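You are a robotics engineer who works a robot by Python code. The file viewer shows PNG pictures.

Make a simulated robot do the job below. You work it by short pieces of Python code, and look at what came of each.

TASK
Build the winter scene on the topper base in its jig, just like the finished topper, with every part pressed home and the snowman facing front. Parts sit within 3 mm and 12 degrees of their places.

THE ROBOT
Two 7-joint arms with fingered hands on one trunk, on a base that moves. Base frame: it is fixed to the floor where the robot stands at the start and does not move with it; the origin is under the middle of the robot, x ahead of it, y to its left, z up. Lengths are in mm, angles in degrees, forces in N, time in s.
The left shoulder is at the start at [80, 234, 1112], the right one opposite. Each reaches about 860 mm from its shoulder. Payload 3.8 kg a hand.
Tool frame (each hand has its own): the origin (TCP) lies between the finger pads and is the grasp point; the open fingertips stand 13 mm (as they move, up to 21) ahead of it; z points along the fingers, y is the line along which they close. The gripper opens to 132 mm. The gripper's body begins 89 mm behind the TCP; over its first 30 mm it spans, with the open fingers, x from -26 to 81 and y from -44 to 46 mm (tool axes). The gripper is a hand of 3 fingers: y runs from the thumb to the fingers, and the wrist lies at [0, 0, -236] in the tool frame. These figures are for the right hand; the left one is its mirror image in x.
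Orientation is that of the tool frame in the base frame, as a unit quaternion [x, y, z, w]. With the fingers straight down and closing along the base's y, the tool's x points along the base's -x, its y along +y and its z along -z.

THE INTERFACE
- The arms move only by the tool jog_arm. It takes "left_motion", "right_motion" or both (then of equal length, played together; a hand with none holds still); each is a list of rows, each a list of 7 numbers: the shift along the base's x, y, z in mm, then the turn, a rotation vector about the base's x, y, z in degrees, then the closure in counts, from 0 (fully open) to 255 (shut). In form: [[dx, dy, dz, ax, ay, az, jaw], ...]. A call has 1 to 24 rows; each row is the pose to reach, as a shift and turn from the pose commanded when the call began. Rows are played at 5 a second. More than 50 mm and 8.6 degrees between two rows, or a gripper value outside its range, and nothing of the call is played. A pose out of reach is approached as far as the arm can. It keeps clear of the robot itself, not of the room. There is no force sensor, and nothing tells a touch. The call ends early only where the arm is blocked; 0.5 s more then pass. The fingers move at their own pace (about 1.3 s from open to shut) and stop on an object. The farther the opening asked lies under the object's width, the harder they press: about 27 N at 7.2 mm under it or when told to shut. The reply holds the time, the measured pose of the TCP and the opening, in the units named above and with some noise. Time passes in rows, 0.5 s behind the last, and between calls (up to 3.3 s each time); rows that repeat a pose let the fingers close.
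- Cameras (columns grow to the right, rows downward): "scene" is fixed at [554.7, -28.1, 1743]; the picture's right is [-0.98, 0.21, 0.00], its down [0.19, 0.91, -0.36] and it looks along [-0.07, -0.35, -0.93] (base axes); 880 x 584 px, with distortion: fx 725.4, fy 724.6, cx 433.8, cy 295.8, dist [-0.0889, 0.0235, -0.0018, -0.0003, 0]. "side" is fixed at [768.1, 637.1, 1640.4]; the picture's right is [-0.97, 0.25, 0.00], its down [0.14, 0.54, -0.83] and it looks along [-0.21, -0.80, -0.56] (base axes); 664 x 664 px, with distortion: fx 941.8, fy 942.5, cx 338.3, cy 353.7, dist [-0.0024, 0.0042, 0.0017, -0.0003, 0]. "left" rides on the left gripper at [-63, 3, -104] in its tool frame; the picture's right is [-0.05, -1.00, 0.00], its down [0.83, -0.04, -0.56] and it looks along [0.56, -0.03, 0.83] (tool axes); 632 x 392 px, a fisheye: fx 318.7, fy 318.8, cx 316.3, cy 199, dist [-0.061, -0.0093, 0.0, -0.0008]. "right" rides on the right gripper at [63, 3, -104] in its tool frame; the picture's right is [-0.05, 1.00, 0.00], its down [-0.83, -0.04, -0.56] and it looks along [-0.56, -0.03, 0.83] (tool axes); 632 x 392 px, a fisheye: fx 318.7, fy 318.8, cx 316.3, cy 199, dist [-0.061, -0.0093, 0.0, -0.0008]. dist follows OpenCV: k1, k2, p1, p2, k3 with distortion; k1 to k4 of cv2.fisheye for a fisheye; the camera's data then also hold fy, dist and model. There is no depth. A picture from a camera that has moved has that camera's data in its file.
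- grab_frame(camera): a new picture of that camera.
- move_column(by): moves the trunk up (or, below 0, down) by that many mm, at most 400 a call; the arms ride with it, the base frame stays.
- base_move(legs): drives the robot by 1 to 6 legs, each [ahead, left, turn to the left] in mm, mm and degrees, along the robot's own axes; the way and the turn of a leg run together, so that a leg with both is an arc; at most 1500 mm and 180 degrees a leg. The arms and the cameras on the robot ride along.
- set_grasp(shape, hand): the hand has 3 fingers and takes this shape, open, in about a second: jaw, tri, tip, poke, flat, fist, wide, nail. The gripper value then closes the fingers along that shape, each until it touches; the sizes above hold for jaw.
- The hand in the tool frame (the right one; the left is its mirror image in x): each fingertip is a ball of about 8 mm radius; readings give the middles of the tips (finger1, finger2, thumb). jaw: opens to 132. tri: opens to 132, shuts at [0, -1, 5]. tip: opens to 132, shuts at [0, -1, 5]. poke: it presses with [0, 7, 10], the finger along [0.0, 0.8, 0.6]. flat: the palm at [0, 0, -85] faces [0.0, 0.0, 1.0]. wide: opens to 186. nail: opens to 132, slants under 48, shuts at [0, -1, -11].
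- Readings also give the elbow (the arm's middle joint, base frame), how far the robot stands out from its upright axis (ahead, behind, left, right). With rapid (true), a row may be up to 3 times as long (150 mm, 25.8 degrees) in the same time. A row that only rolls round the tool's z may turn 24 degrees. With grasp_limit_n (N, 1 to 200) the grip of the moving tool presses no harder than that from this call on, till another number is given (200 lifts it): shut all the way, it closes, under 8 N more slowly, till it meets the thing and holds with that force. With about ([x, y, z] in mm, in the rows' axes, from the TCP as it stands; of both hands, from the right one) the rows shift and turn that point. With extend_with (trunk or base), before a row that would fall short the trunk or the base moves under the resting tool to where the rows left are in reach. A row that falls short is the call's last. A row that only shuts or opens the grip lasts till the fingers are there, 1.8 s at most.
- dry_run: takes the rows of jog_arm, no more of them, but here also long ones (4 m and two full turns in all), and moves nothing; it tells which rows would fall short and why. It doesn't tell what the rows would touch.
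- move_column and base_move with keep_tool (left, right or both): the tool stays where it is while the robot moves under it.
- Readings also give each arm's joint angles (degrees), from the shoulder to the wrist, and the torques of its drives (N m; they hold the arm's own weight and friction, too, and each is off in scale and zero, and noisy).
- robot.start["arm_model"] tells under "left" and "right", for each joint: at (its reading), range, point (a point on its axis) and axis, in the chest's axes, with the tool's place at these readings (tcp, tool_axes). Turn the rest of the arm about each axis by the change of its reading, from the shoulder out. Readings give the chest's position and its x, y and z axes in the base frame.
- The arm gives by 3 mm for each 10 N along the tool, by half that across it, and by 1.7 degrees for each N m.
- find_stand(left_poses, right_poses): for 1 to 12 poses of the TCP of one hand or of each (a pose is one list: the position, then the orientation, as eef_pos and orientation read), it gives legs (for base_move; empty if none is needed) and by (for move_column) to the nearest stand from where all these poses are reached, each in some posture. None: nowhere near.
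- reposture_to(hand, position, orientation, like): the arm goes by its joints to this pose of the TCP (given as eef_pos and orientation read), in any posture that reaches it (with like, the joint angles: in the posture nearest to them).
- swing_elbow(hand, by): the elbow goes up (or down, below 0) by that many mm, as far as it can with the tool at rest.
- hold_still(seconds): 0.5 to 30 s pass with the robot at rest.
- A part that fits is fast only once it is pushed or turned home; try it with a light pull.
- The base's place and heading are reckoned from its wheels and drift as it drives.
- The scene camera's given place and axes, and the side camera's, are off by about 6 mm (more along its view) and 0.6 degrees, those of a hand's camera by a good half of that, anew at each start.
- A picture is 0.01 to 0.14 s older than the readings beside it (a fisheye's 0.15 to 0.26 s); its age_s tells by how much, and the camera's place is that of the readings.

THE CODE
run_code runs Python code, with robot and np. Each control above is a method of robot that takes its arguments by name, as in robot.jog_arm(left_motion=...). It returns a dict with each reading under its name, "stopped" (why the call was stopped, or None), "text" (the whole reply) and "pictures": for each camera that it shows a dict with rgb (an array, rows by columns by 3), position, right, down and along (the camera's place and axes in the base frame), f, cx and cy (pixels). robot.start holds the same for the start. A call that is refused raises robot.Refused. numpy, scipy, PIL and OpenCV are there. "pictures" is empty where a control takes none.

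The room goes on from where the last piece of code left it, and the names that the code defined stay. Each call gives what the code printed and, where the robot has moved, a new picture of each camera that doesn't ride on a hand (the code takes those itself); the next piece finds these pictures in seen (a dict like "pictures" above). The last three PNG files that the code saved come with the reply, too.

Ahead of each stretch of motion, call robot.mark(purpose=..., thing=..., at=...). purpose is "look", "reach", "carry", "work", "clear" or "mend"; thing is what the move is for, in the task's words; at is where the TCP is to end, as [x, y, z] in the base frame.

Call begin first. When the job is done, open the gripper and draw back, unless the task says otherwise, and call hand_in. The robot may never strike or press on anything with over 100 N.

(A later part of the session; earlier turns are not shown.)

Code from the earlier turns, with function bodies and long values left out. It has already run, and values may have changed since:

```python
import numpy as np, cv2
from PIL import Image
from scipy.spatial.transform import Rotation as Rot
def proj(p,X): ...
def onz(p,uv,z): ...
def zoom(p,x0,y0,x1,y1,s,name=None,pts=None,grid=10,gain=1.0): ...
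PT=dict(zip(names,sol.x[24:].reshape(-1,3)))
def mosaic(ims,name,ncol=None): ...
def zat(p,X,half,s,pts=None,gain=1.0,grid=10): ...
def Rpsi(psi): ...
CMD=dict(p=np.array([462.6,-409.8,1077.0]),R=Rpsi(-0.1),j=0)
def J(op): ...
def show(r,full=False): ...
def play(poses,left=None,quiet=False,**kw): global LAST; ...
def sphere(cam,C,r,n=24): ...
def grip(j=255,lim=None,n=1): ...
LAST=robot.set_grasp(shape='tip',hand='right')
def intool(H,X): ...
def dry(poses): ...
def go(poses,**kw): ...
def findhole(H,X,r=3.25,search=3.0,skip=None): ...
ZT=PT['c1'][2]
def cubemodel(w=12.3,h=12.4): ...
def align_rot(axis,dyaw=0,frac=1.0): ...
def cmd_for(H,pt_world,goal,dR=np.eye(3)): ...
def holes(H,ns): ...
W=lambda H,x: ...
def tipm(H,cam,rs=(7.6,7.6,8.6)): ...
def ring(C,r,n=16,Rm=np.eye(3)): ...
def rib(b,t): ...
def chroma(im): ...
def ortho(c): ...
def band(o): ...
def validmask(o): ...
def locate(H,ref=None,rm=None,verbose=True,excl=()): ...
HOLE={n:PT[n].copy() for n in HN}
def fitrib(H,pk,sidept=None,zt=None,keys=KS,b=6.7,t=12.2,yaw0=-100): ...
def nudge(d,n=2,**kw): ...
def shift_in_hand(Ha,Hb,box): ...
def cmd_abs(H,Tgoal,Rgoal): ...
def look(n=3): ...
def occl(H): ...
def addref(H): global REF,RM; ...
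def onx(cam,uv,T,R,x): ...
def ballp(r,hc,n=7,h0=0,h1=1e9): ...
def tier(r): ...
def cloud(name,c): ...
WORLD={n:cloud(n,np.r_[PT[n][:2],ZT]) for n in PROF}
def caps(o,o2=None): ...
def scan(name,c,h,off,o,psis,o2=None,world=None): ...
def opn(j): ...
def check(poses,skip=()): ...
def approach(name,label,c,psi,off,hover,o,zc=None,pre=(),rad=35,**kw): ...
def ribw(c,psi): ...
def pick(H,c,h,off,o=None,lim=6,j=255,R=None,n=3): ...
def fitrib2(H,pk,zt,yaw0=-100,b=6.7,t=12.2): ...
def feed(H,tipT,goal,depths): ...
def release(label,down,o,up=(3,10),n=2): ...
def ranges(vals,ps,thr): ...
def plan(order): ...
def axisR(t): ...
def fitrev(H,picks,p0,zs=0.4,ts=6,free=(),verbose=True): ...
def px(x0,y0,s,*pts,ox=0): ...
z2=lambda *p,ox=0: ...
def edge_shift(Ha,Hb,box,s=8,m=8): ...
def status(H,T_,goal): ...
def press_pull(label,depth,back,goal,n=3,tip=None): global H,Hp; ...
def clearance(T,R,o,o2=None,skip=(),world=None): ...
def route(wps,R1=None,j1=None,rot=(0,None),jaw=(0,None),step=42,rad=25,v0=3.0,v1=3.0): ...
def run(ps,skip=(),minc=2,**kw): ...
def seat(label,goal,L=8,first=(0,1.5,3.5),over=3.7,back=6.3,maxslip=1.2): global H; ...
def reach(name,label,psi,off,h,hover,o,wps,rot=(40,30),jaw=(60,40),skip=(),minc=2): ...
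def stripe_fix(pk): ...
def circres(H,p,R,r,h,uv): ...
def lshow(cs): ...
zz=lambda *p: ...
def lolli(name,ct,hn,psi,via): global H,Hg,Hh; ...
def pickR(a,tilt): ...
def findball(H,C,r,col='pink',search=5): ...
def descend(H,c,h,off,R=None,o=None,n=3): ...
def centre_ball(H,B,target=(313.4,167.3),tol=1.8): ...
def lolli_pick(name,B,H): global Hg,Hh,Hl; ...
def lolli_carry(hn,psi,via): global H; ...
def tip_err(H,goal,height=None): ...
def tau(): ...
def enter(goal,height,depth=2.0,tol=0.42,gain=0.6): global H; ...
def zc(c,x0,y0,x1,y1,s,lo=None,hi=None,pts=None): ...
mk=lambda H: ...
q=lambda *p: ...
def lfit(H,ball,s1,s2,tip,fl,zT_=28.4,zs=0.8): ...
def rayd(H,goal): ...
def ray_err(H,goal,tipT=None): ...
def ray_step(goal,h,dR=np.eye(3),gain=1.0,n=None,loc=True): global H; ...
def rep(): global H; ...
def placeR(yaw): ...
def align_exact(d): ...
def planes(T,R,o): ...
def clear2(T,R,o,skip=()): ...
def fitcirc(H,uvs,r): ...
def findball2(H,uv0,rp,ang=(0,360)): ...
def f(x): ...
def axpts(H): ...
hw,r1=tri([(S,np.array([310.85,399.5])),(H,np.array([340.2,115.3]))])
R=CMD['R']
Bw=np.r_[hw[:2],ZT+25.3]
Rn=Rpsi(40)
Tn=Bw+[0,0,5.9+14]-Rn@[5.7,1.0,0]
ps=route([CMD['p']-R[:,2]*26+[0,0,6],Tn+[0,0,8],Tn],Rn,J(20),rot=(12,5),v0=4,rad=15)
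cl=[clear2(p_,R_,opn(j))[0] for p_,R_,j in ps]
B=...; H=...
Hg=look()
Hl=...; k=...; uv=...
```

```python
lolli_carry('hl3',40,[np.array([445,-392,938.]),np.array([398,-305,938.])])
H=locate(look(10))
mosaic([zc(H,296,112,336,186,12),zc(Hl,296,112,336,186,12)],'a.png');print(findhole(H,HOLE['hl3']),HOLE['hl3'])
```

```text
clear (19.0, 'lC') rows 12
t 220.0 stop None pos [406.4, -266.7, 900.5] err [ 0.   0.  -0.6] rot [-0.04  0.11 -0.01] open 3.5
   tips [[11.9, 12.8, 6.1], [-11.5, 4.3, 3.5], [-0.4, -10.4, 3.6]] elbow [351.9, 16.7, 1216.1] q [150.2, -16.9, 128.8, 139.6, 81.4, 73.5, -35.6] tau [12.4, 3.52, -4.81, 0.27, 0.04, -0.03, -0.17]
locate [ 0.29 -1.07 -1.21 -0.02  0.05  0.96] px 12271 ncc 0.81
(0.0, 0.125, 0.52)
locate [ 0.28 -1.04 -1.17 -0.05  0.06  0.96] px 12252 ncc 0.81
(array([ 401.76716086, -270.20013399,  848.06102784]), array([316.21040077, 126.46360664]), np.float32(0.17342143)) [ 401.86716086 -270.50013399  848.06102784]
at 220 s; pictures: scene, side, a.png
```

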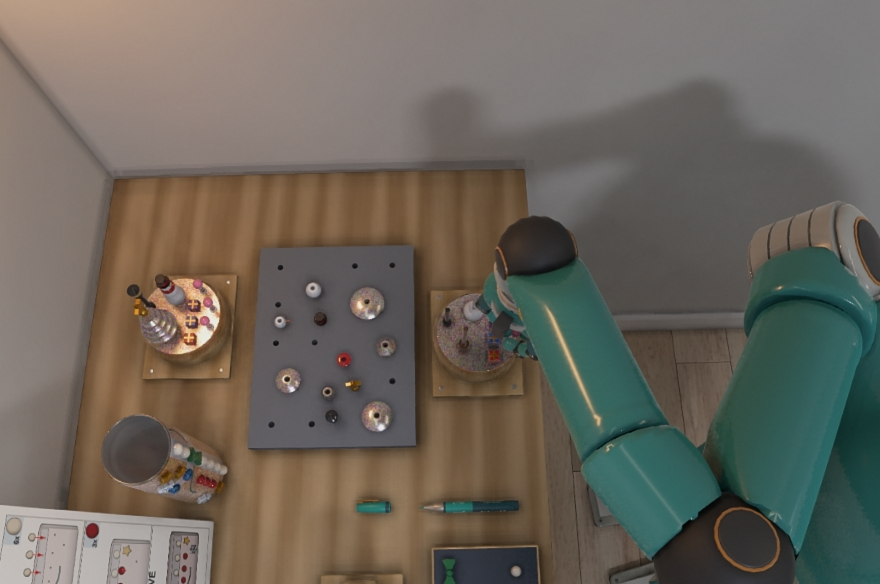

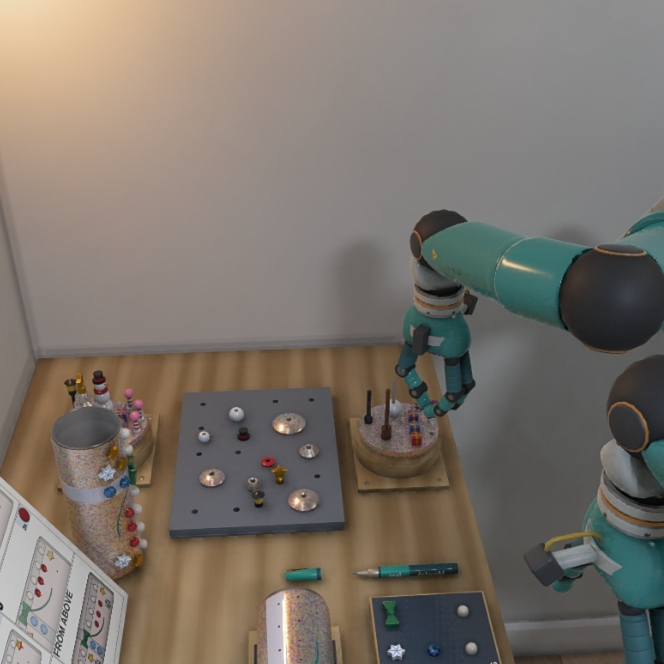

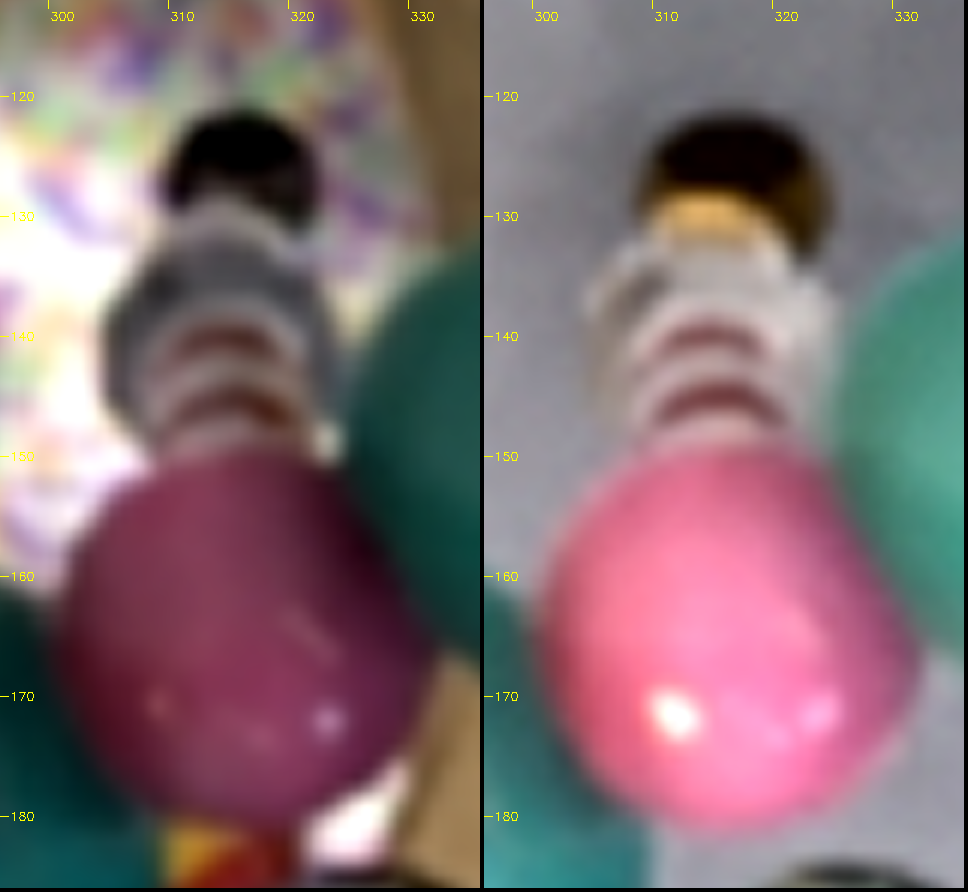

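```python
q=lambda *p:px(296,112,12,*p)
p,Rl=lfit(H,q((136,478),(91,520),(64,570),(49,625),(437,670),(421,735),(381,785),(316,820),(246,832),(186,822),(316,452)),q((228,338)),q((234,400)),q((164,215),(191,197),(221,191),(256,197),(284,215)),q((103,350),(112,305),(140,270),(112,395),(135,425),(335,320),(318,280)),zT_=30.5,zs=0.3)
goal=(findhole(H,HOLE['hl3'])[0]+HOLE['hl3'])/2
pegT=intool(H,p-Rl[:,2]*9.8)[0];botT=intool(H,p)[0];Hhov=H;BOX=[(307,135,323,150),(300,148,334,183)]
print(ray_err(H,goal),rayd(H,goal),W(H,pegT)-goal)
# go down almost vertically so that the tip meets the sight line at the mouth
def vstep(h,dR=np.eye(3),gain=1.0,n=None):
    P=W(H,pegT);tgt=np.r_[P[:2]+gain*(goal-P)[:2],goal[2]+h];pc,Rc=cmd_for(H,P,tgt,dR)
    n=n or max(2,int(np.ceil(np.linalg.norm(pc-CMD['p'])/3)));p0=CMD['p'];R0=CMD['R'];rv=Rot.from_matrix(Rc@R0.T).as_rotvec();ps=[]
    for i in range(n):
        f=(i+1)/n;g=min(1,f*1.7);ps.append((p0+(pc-p0)*[g,g,f],Rot.from_rotvec(rv*g).as_matrix()@R0,CMD['j']))
    play(ps,quiet=True);e,sl=rep();d=W(H,pegT)-goal;print('   tip',d.round(2));return d,sl
d,sl=vstep(5,align_rot(Rl[:,2]))
mosaic([zc(H,296,118,336,192,10),zc(H,296,118,336,192,10,pts=proj(H,np.vstack([ring(goal,3.4,12)])))],'b.png')
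```

```text
base [ 401.81 -270.76  868.69] axis [-0.031  0.016  0.999] res 4.6 
ball in tool [[5.53 1.77 5.65]] tip [[ 4.98  0.6  40.72]] [[314.5 133.7]]
[ 3.49705708  1.86560507 10.83368859] [-0.29532677 -0.22462229  1.        ] [ 0.29757882 -0.56788287 10.83368859]
ray err,h [3.04 2.21 8.57] slip [(0.0, 0.0), (-0.125, 0.0)] tau [12.14 -4.39] lag [ 0.5 -1.1  2.1]
   tip [0.73 0.18 8.57]
at 221 s; pictures: scene, side, a.png, b.png
```

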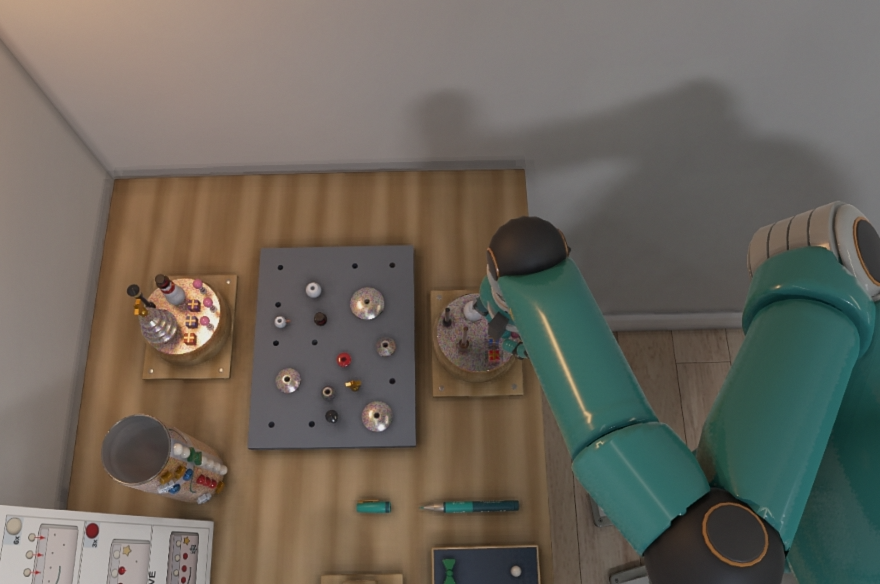

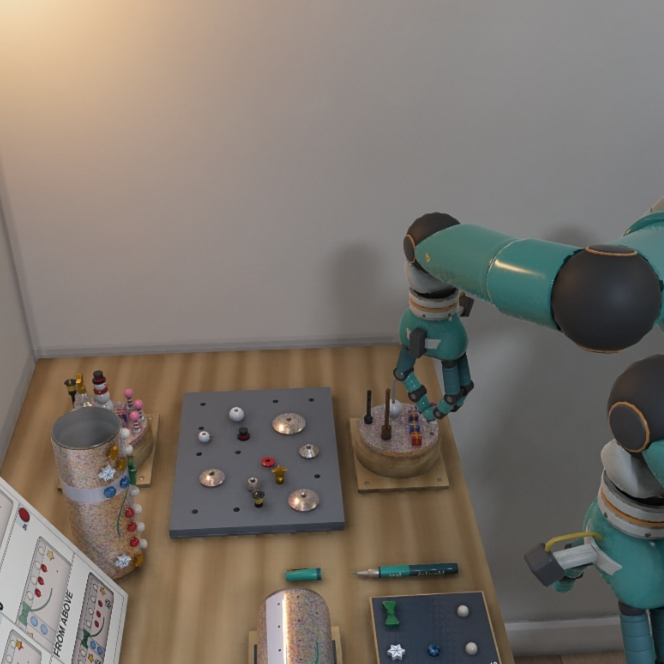

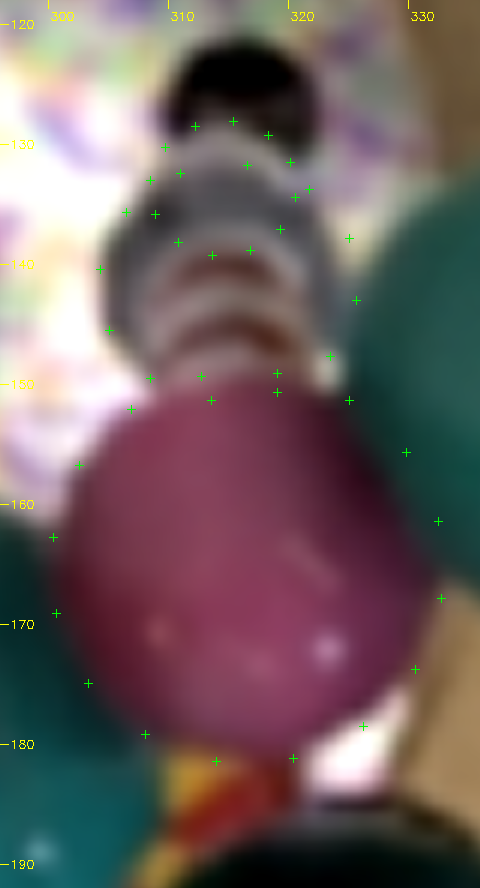

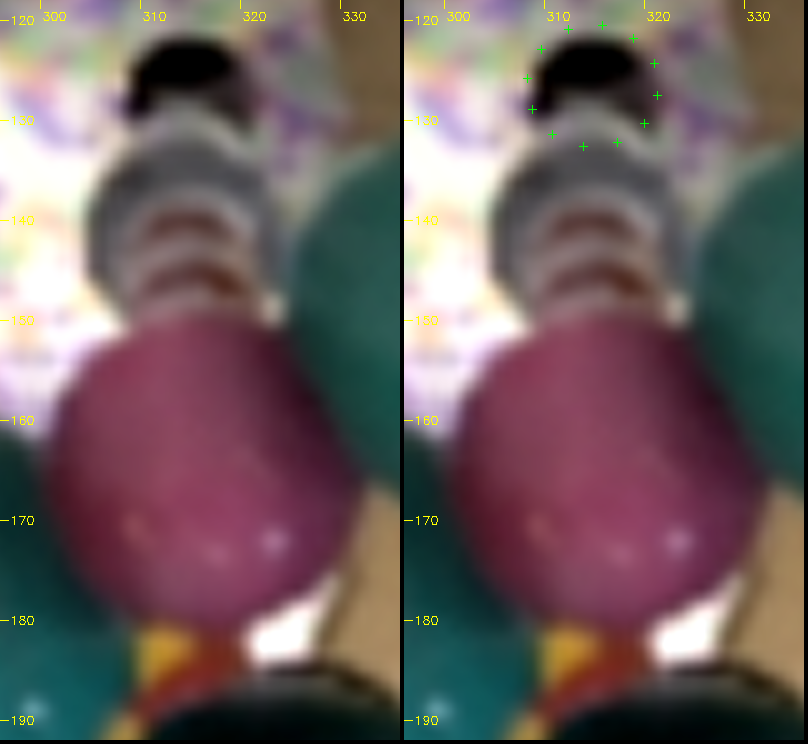

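```python
H=locate(look(8));print((H['Tr']-CMD['p']).round(2),(H['T']-CMD['p']).round(2),(Hhov['Tr']-Hhov['cmd']['p']).round(2),(Hhov['T']-Hhov['cmd']['p']).round(2),CMD['p']-Hhov['cmd']['p'])
print(findhole(H,goal),W(H,pegT)-goal,ray_err(H,goal));show(LAST)
print(np.degrees(Rot.from_matrix(H['R']@CMD['R'].T).as_rotvec()),np.degrees(Rot.from_matrix(CMD['R']@Hhov['cmd']['R'].T).as_rotvec()))
zoom(H,150,30,470,300,3,'a.png',gain=1.3)
```

```text
locate [ 1.25 -0.23  2.17 -0.14 -0.11  1.16] px 12459 ncc 0.82
[-0.73 -0.8  -0.02] [ 0.52 -1.03  2.15] [-0.29 -0.32 -0.28] [-0.01 -1.36 -1.46] [ 0.96133249 -0.08924217 -5.94452525]
(array([ 402.11716086, -270.35013399,  848.06102784]), array([314.47326068, 127.01501821]), np.float32(0.15172479)) [0.7331141  0.19050498 8.59137913] [3.04668104 2.22179965 8.59137913]
t 220.7 stop None pos [406.4, -266.7, 895.5] err [-0.9  0.1  0.4] rot [-0.06 -0.12  0.24] open 3.5
   tips [[11.9, 12.8, 6.1], [-11.5, 4.3, 3.5], [-0.4, -10.4, 3.6]] elbow [361.0, 12.5, 1215.1] q [149.1, -15.9, 129.1, 138.0, 80.4, 74.1, -35.2] tau [12.14, 4.19, -4.39, 0.6, -0.04, 0.02, -0.03]
[-0.18323476 -0.13429408  1.27728154] [ 9.26033311e-01  1.77408216e+00 -3.21382121e-15]
at 221 s; pictures: a.png
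```

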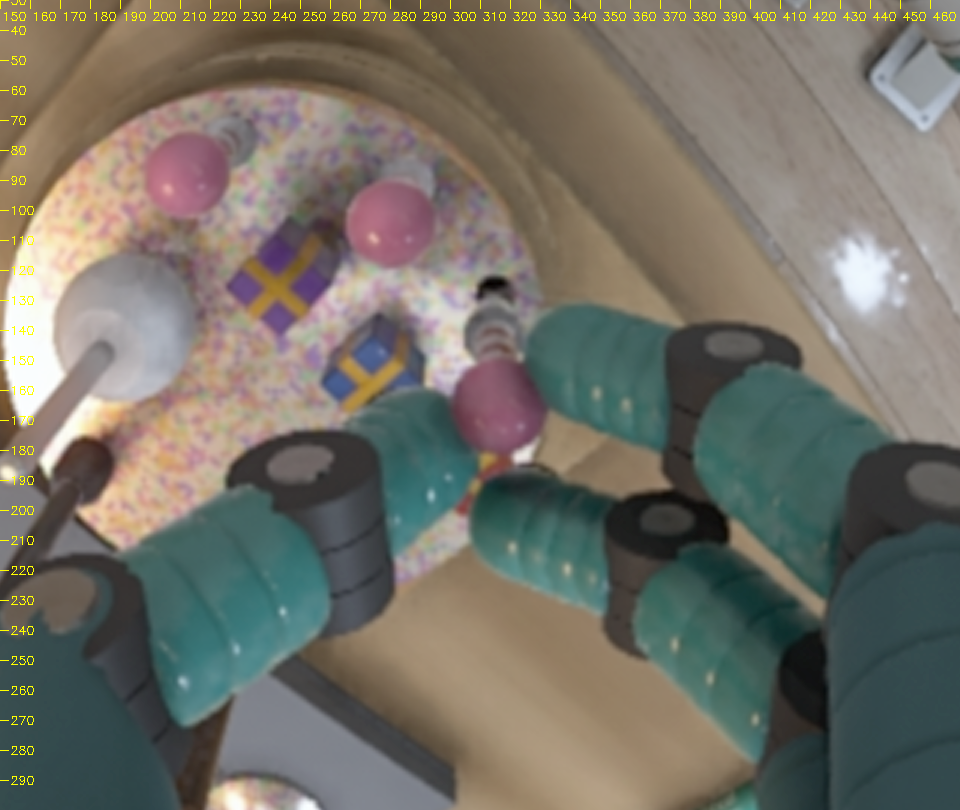

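```python
d,sl=vstep(4.2,gain=0.8,n=2)
if d[2]>2.5 and sl<0.6: d,sl=vstep(1.8,gain=0.7,n=2)
mosaic([zc(H,296,118,336,192,10),zc(H,296,118,336,192,10,pts=proj(H,np.vstack([ring(goal,3.4,12)])))],'a.png')
```

```text
ray err,h [0.43 0.83 1.81] slip [(2.875, -3.75), (-3.875, 0.0)] tau [12.63 -5.1 ] lag [ 0.4 -0.7 -0.2]
   tip [-0.08  0.38  1.81]
at 222 s; pictures: scene, side, a.png
```

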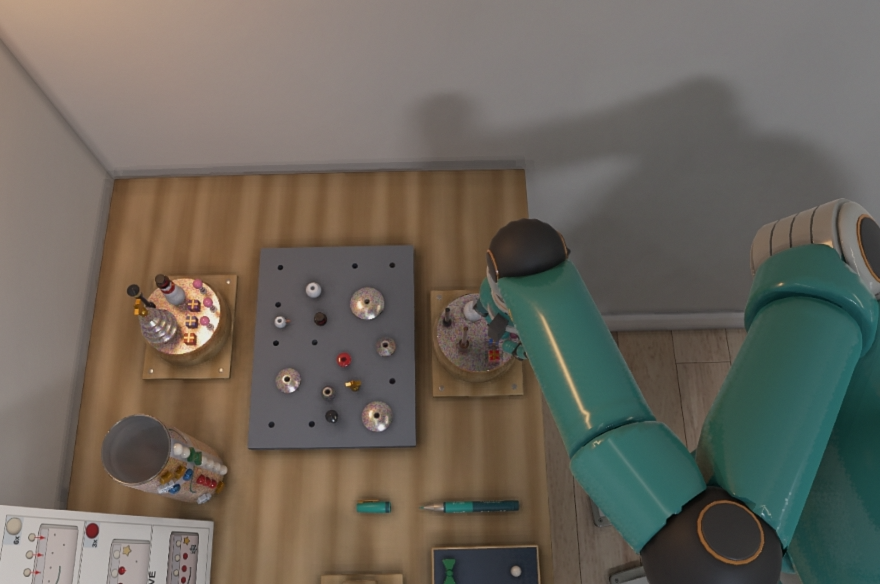

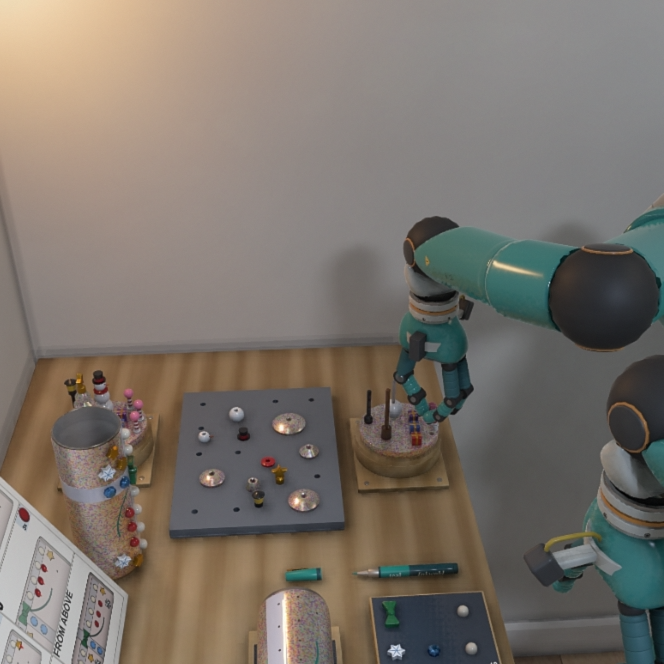

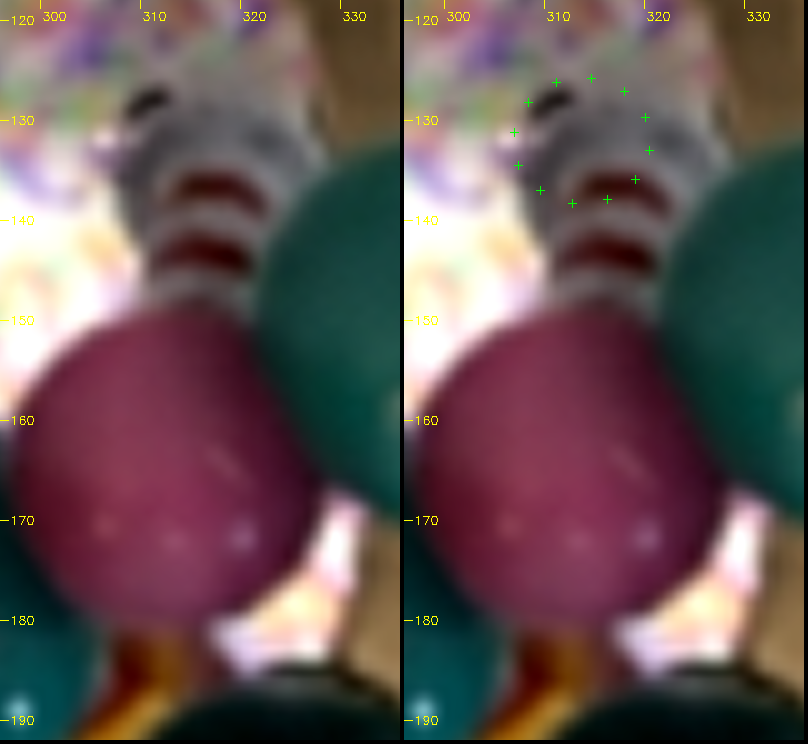

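```python
robot.mark(purpose="mend",thing="lollipop",at=(CMD['p']-[0,0,9]).round(1).tolist())
Hc=H
nudge([0,0,7.5],3,quiet=True);H=locate(look(10));print(ray_err(H,goal).round(2),[edge_shift(Hhov,H,b) for b in BOX],(H['T']-CMD['p']).round(2))
mosaic([zc(H,296,112,336,186,12,hi=200),zc(Hc,296,112,336,186,12,hi=200)],'a.png')
```

```text
locate [-1.53 -1.37 -2.02 -0.06  0.11  1.21] px 11955 ncc 0.82
[1.58 2.05 8.01] [(1.125, -2.0, 0.37), (-1.875, 0.125, 0.83)] [-0.09 -1.01 -1.55]
at 223 s; pictures: scene, side, a.png
```

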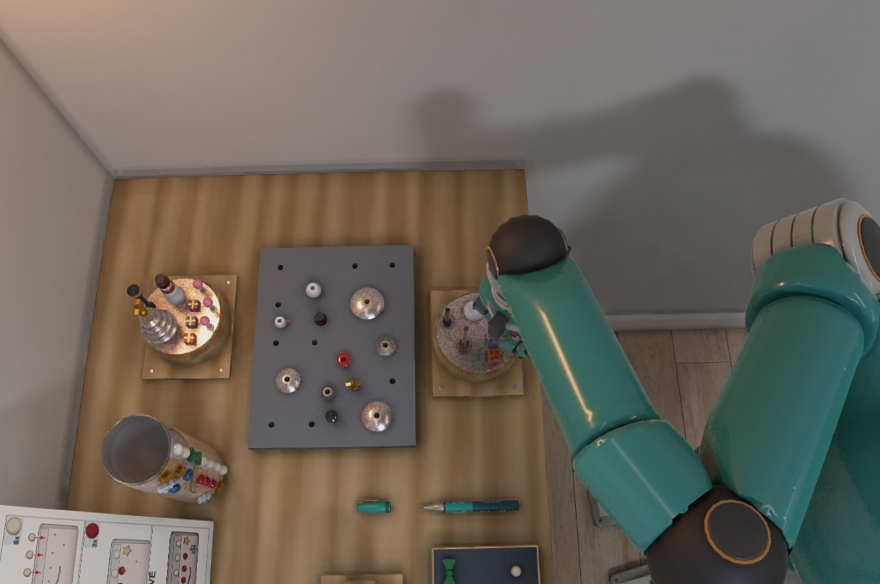

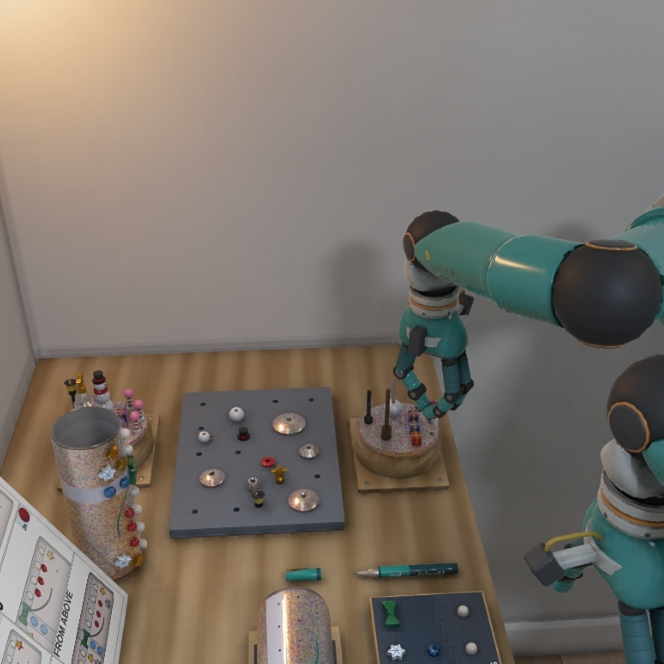

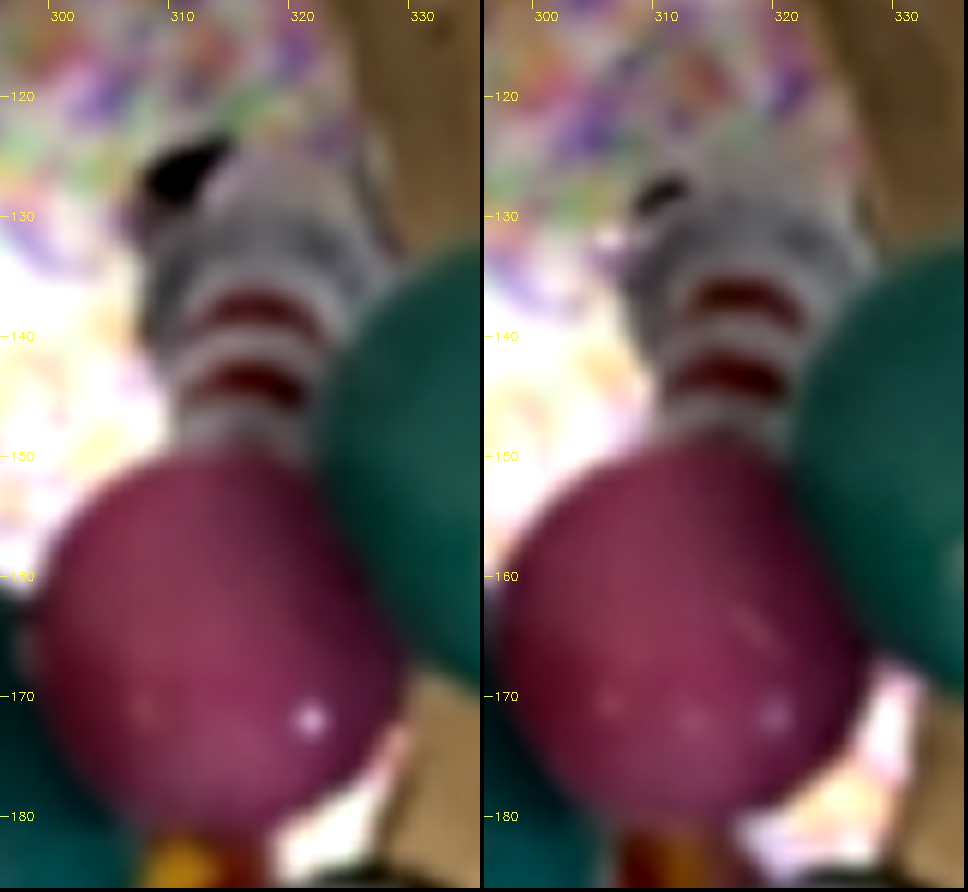

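```python
p,Rl=lfit(H,q((40,560),(65,510),(110,475),(160,455),(408,690),(395,745),(360,790),(310,818),(240,832),(170,825)),q((258,305)),q((248,380)),q((200,208),(213,174),(238,153)),q((138,310),(145,260),(170,228),(385,262)),zT_=32.0,zs=0.2)
pegT=intool(H,p-Rl[:,2]*9.8)[0];botT=intool(H,p)[0];Hhov=H;BOX=[(308,131,324,149),(299,148,332,183)]
print(ray_err(H,goal),W(H,pegT)-goal)
dR=align_rot(Rl[:,2]);pc,Rc=cmd_for(H,W(H,pegT),goal-[0,0,9.8],dR);print(clear2(pc,Rc,5),clear2(pc,Rc,14))
```

```text
base [ 399.39 -269.94  864.97] axis [ 0.107 -0.021  0.994] res 3.0 
ball in tool [[4.99 0.9  6.67]] tip [[ 6.79  2.82 41.67]] [[318.9 129.4]]
[-1.50458309  2.33644679  7.16965902] [-3.47495109  0.61810083  7.16965902]
(9.7, 'blue') (9.3, 'blue')
at 223 s; pictures: a.png
```

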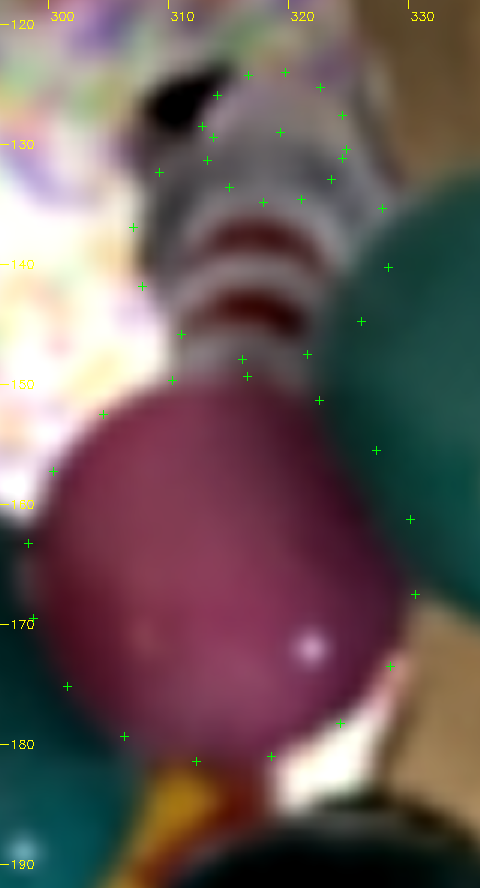

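```python
print(dry([(pc+[0,0,16],Rc,255),(pc-[0,0,5],Rc,255)]))
ray_step(goal,6.5,dR,n=3)
e=ray_err(H,goal)
ray_step(goal,e[2]-2.3,gain=0.75,n=2)
mosaic([zc(H,296,112,336,186,10,hi=200),zc(H,296,112,336,186,10,hi=200,pts=proj(H,np.vstack([ring(goal,3.4,12)])))],'a.png')
```

```text
every row is in reach
ray err,h [0.67 0.98 7.26] slip [(0.125, 0.0), (0.0, 0.125)] tau [11.83 -4.49] lag [ 0.  -0.4 -0.8]
ray err,h [1.13 0.14 7.3 ] slip [(0.0, 0.0), (0.0, 0.125)] tau [10.75 -4.94] lag [-0.3 -0.9  1.6]
at 224 s; pictures: scene, side, a.png
```

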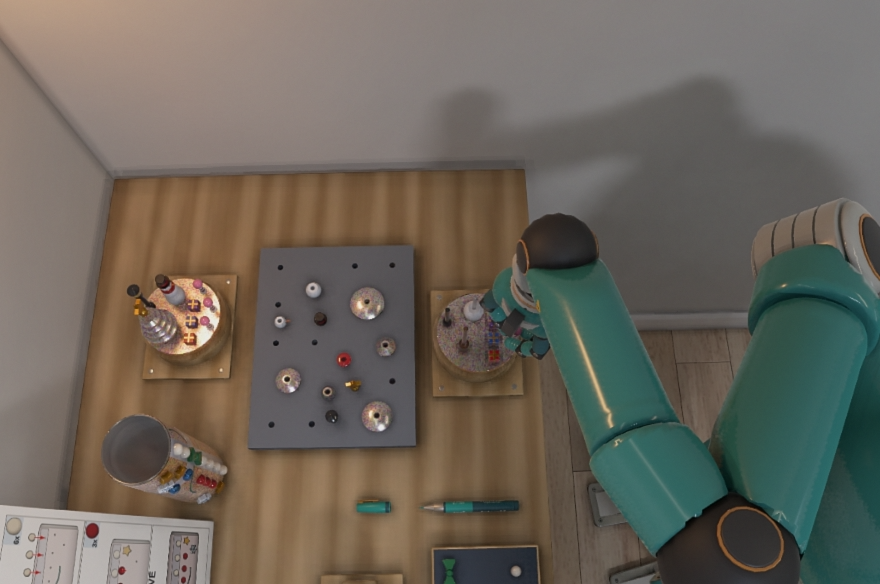

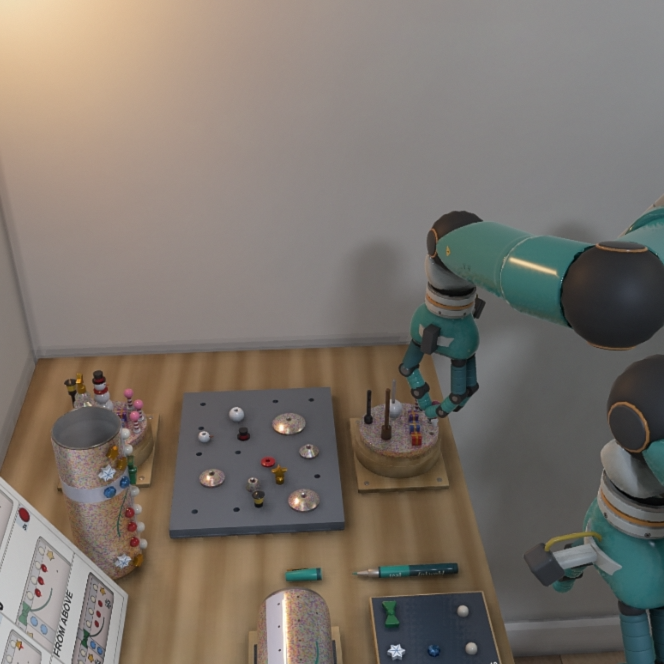

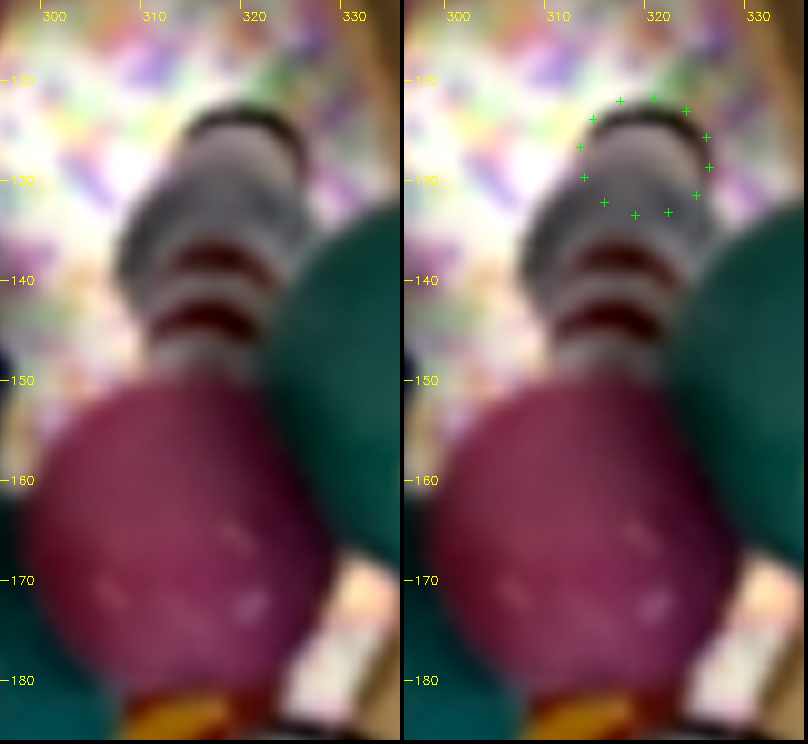

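```python
print(rayd(H,goal),W(H,pegT)-goal)
nudge([0.8,0.5,-3.2],2,quiet=True);e,sl=rep();print((W(H,pegT)-goal).round(2))
mosaic([zc(H,296,112,336,186,10,hi=200),zc(H,296,112,336,186,10,hi=200,pts=proj(H,np.vstack([ring(goal,3.4,12)])))],'a.png')
```

```text
[-0.37495489 -0.24104171  1.        ] [-1.60592351 -1.61569826  7.30058378]
ray err,h [ 0.6  -0.35  2.95] slip [(0.125, 0.0), (0.0, 0.0)] tau [11.25 -4.49] lag [ 0.  -0.9  0.4]
[-0.51 -1.07  2.95]
at 225 s; pictures: scene, side, a.png
```

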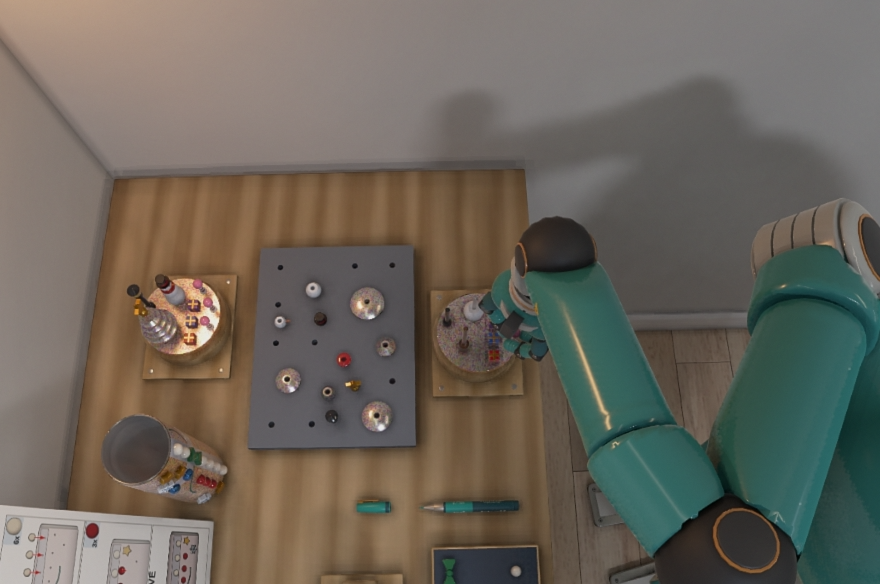

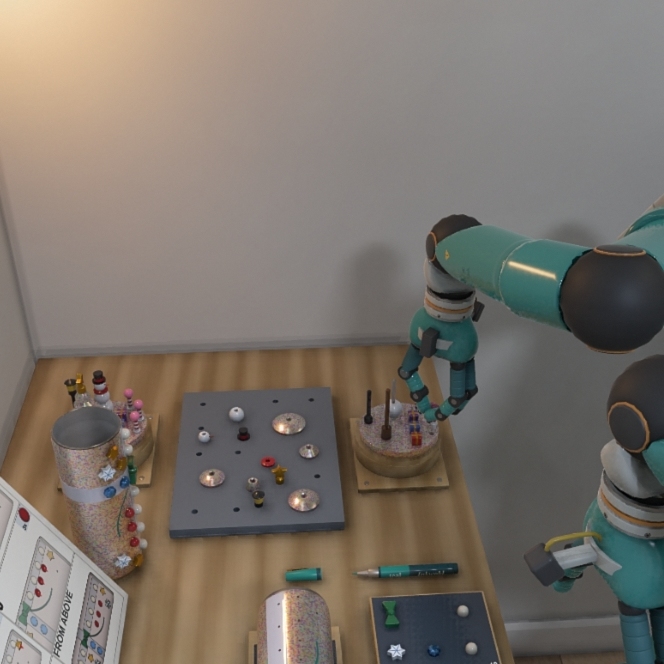

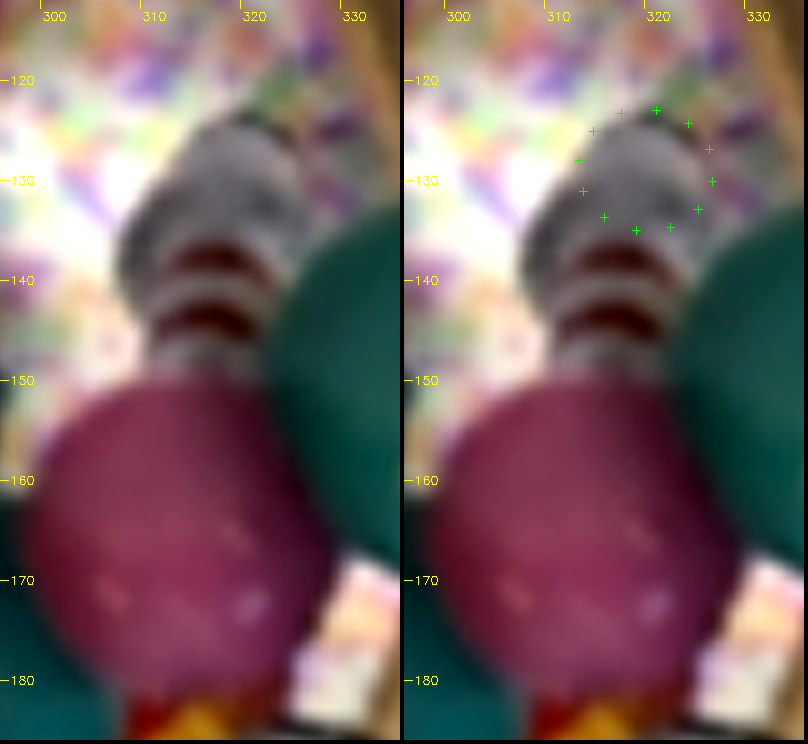

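```python
nudge([0.25,0.75,-2.0],2,quiet=True);e,sl=rep();print((W(H,pegT)-goal).round(2));Ha=H
if np.linalg.norm(e[:2])<0.5 and sl<0.6:
    nudge([0.35-0.5*e[0],0.25-0.5*e[1],-2.6],2,quiet=True);e,sl=rep();print((W(H,pegT)-goal).round(2))
mosaic([zc(c,296,112,336,186,10,hi=200,pts=proj(c,np.vstack([ring(goal,3.4,12)]))) for c in(Ha,H)],'a.png')
```

```text
ray err,h [-0.08 -0.62  0.83] slip [(0.125, 0.0), (0.0, 0.125)] tau [12.55 -4.51] lag [-0.  -1.5  0.3]
[-0.4  -0.83  0.83]
at 225 s; pictures: scene, side, a.png
```

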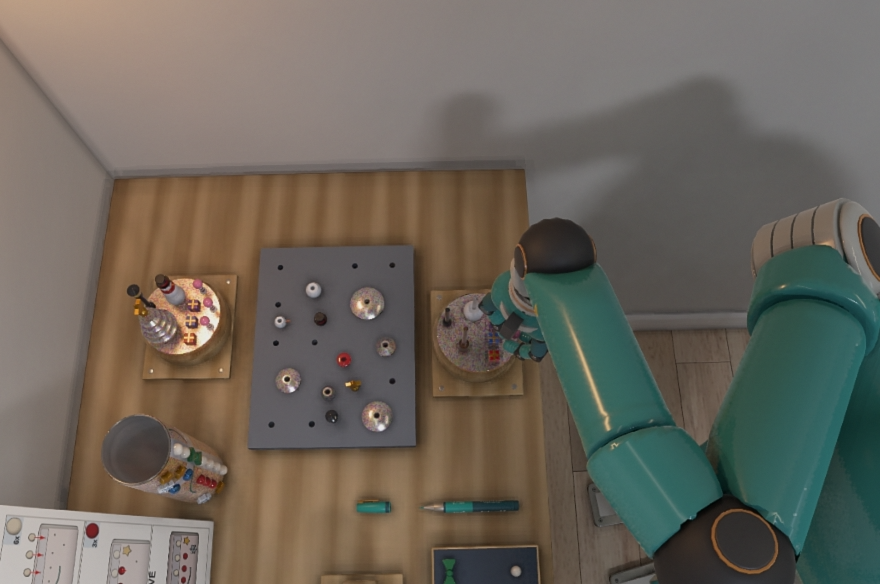

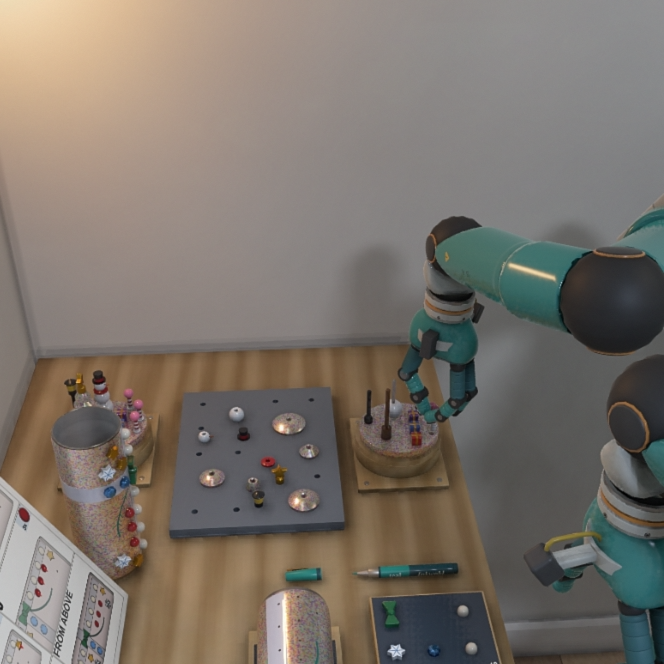

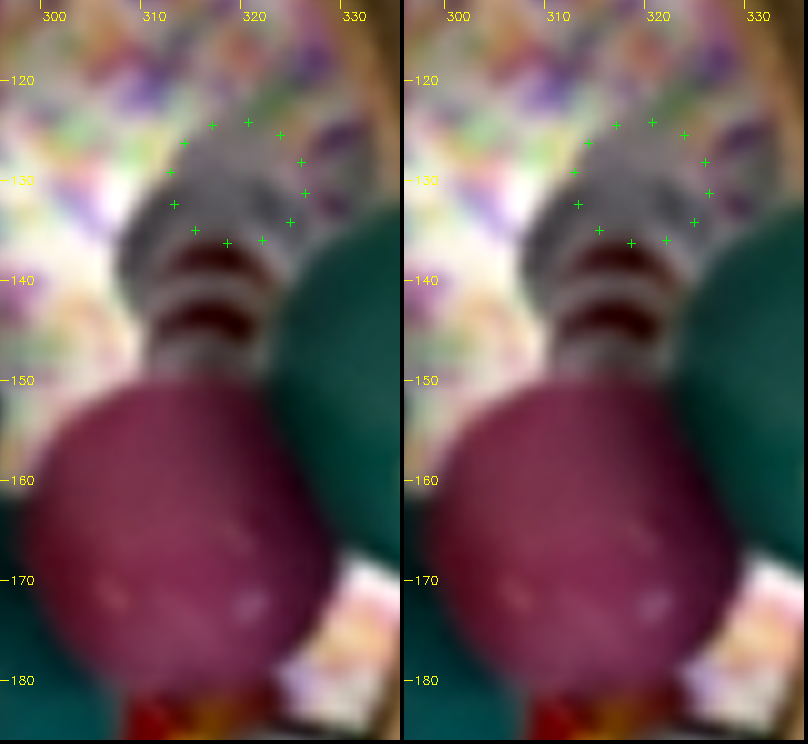

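```python
nudge([0.3,0.7,-0.6],1,quiet=True);e,sl=rep();print((W(H,pegT)-goal).round(2));Ha=H
if np.linalg.norm(e[:2])<0.52 and sl<0.6:
    nudge([0.2-0.5*e[0],0.15-0.5*e[1],-2.6],2,quiet=True);e,sl=rep();print((W(H,pegT)-goal).round(2))
mosaic([zc(c,296,112,336,186,10,hi=200,pts=proj(c,np.vstack([ring(goal,3.4,12)]))) for c in(Ha,H)],'a.png')
```

```text
ray err,h [-0.08  0.34  0.27] slip [(0.0, 0.0), (0.0, 0.0)] tau [12.04 -4.94] lag [-0.2 -1.   0.3]
[-0.19  0.27  0.27]
ray err,h [-0.83 -0.28 -2.08] slip [(0.0, 0.0), (0.0, 0.125)] tau [11.48 -4.78] lag [-0.2 -1.1  0.6]
[-0.02  0.22 -2.08]
at 226 s; pictures: scene, side, a.png
```

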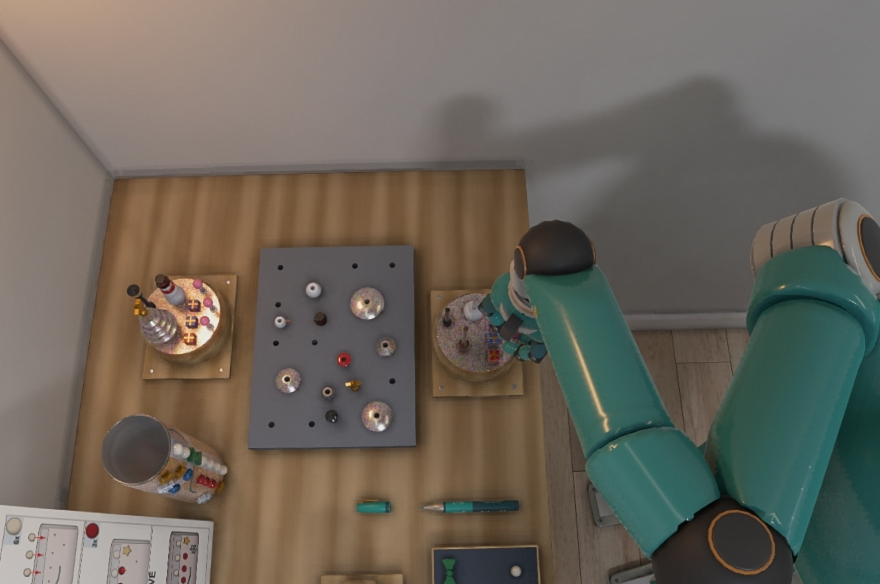

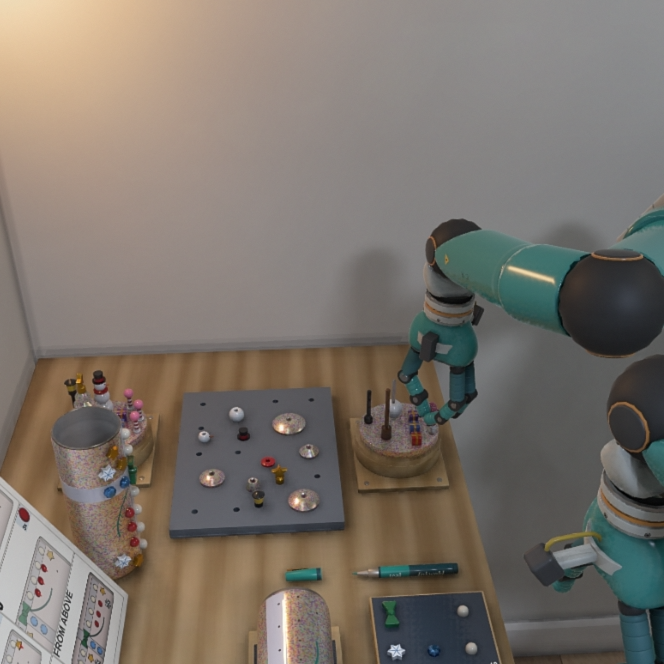

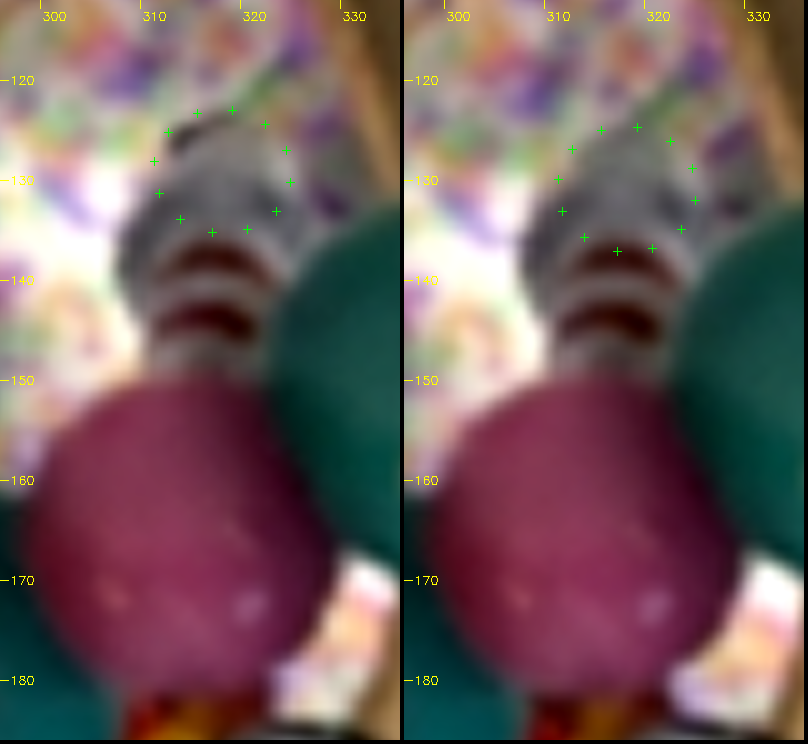

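```python
nudge([0,-0.1,-5.8],3,quiet=True);e,sl=rep();d=W(H,pegT)-goal;print(d.round(2))
if sl<1 and d[2]<-6.3:
    robot.mark(purpose="work",thing="lollipop",at=(CMD['p']-[0,0,2]).round(1).tolist())
    nudge([-0.4*d[0],-0.4*d[1],-(9.8+d[2]+3.6)],4,quiet=True);e,sl=rep();Hp=H;print((W(H,botT)-goal).round(2))
    nudge([0,0,6.3],3,quiet=True);e,sl=rep();print((W(H,botT)-goal).round(2),(H['Tr']-CMD['p']).round(1))
    print([edge_shift(Hp,H,b) for b in [(300,152,330,186),(308,131,324,149),(298,112,330,126),(280,125,305,150)]])
    mosaic([zc(c,296,112,336,190,10,hi=200,pts=mk(c)) for c in(Hp,H)],'a.png')
```

```text
ray err,h [-2.9  -1.6  -7.62] slip [(1.25, -8.0), (0.0, 4.875)] tau [11.3  -4.91] lag [ 0.  -0.9  0.8]
[ 0.15  0.34 -7.62]
at 227 s; pictures: scene, side
```

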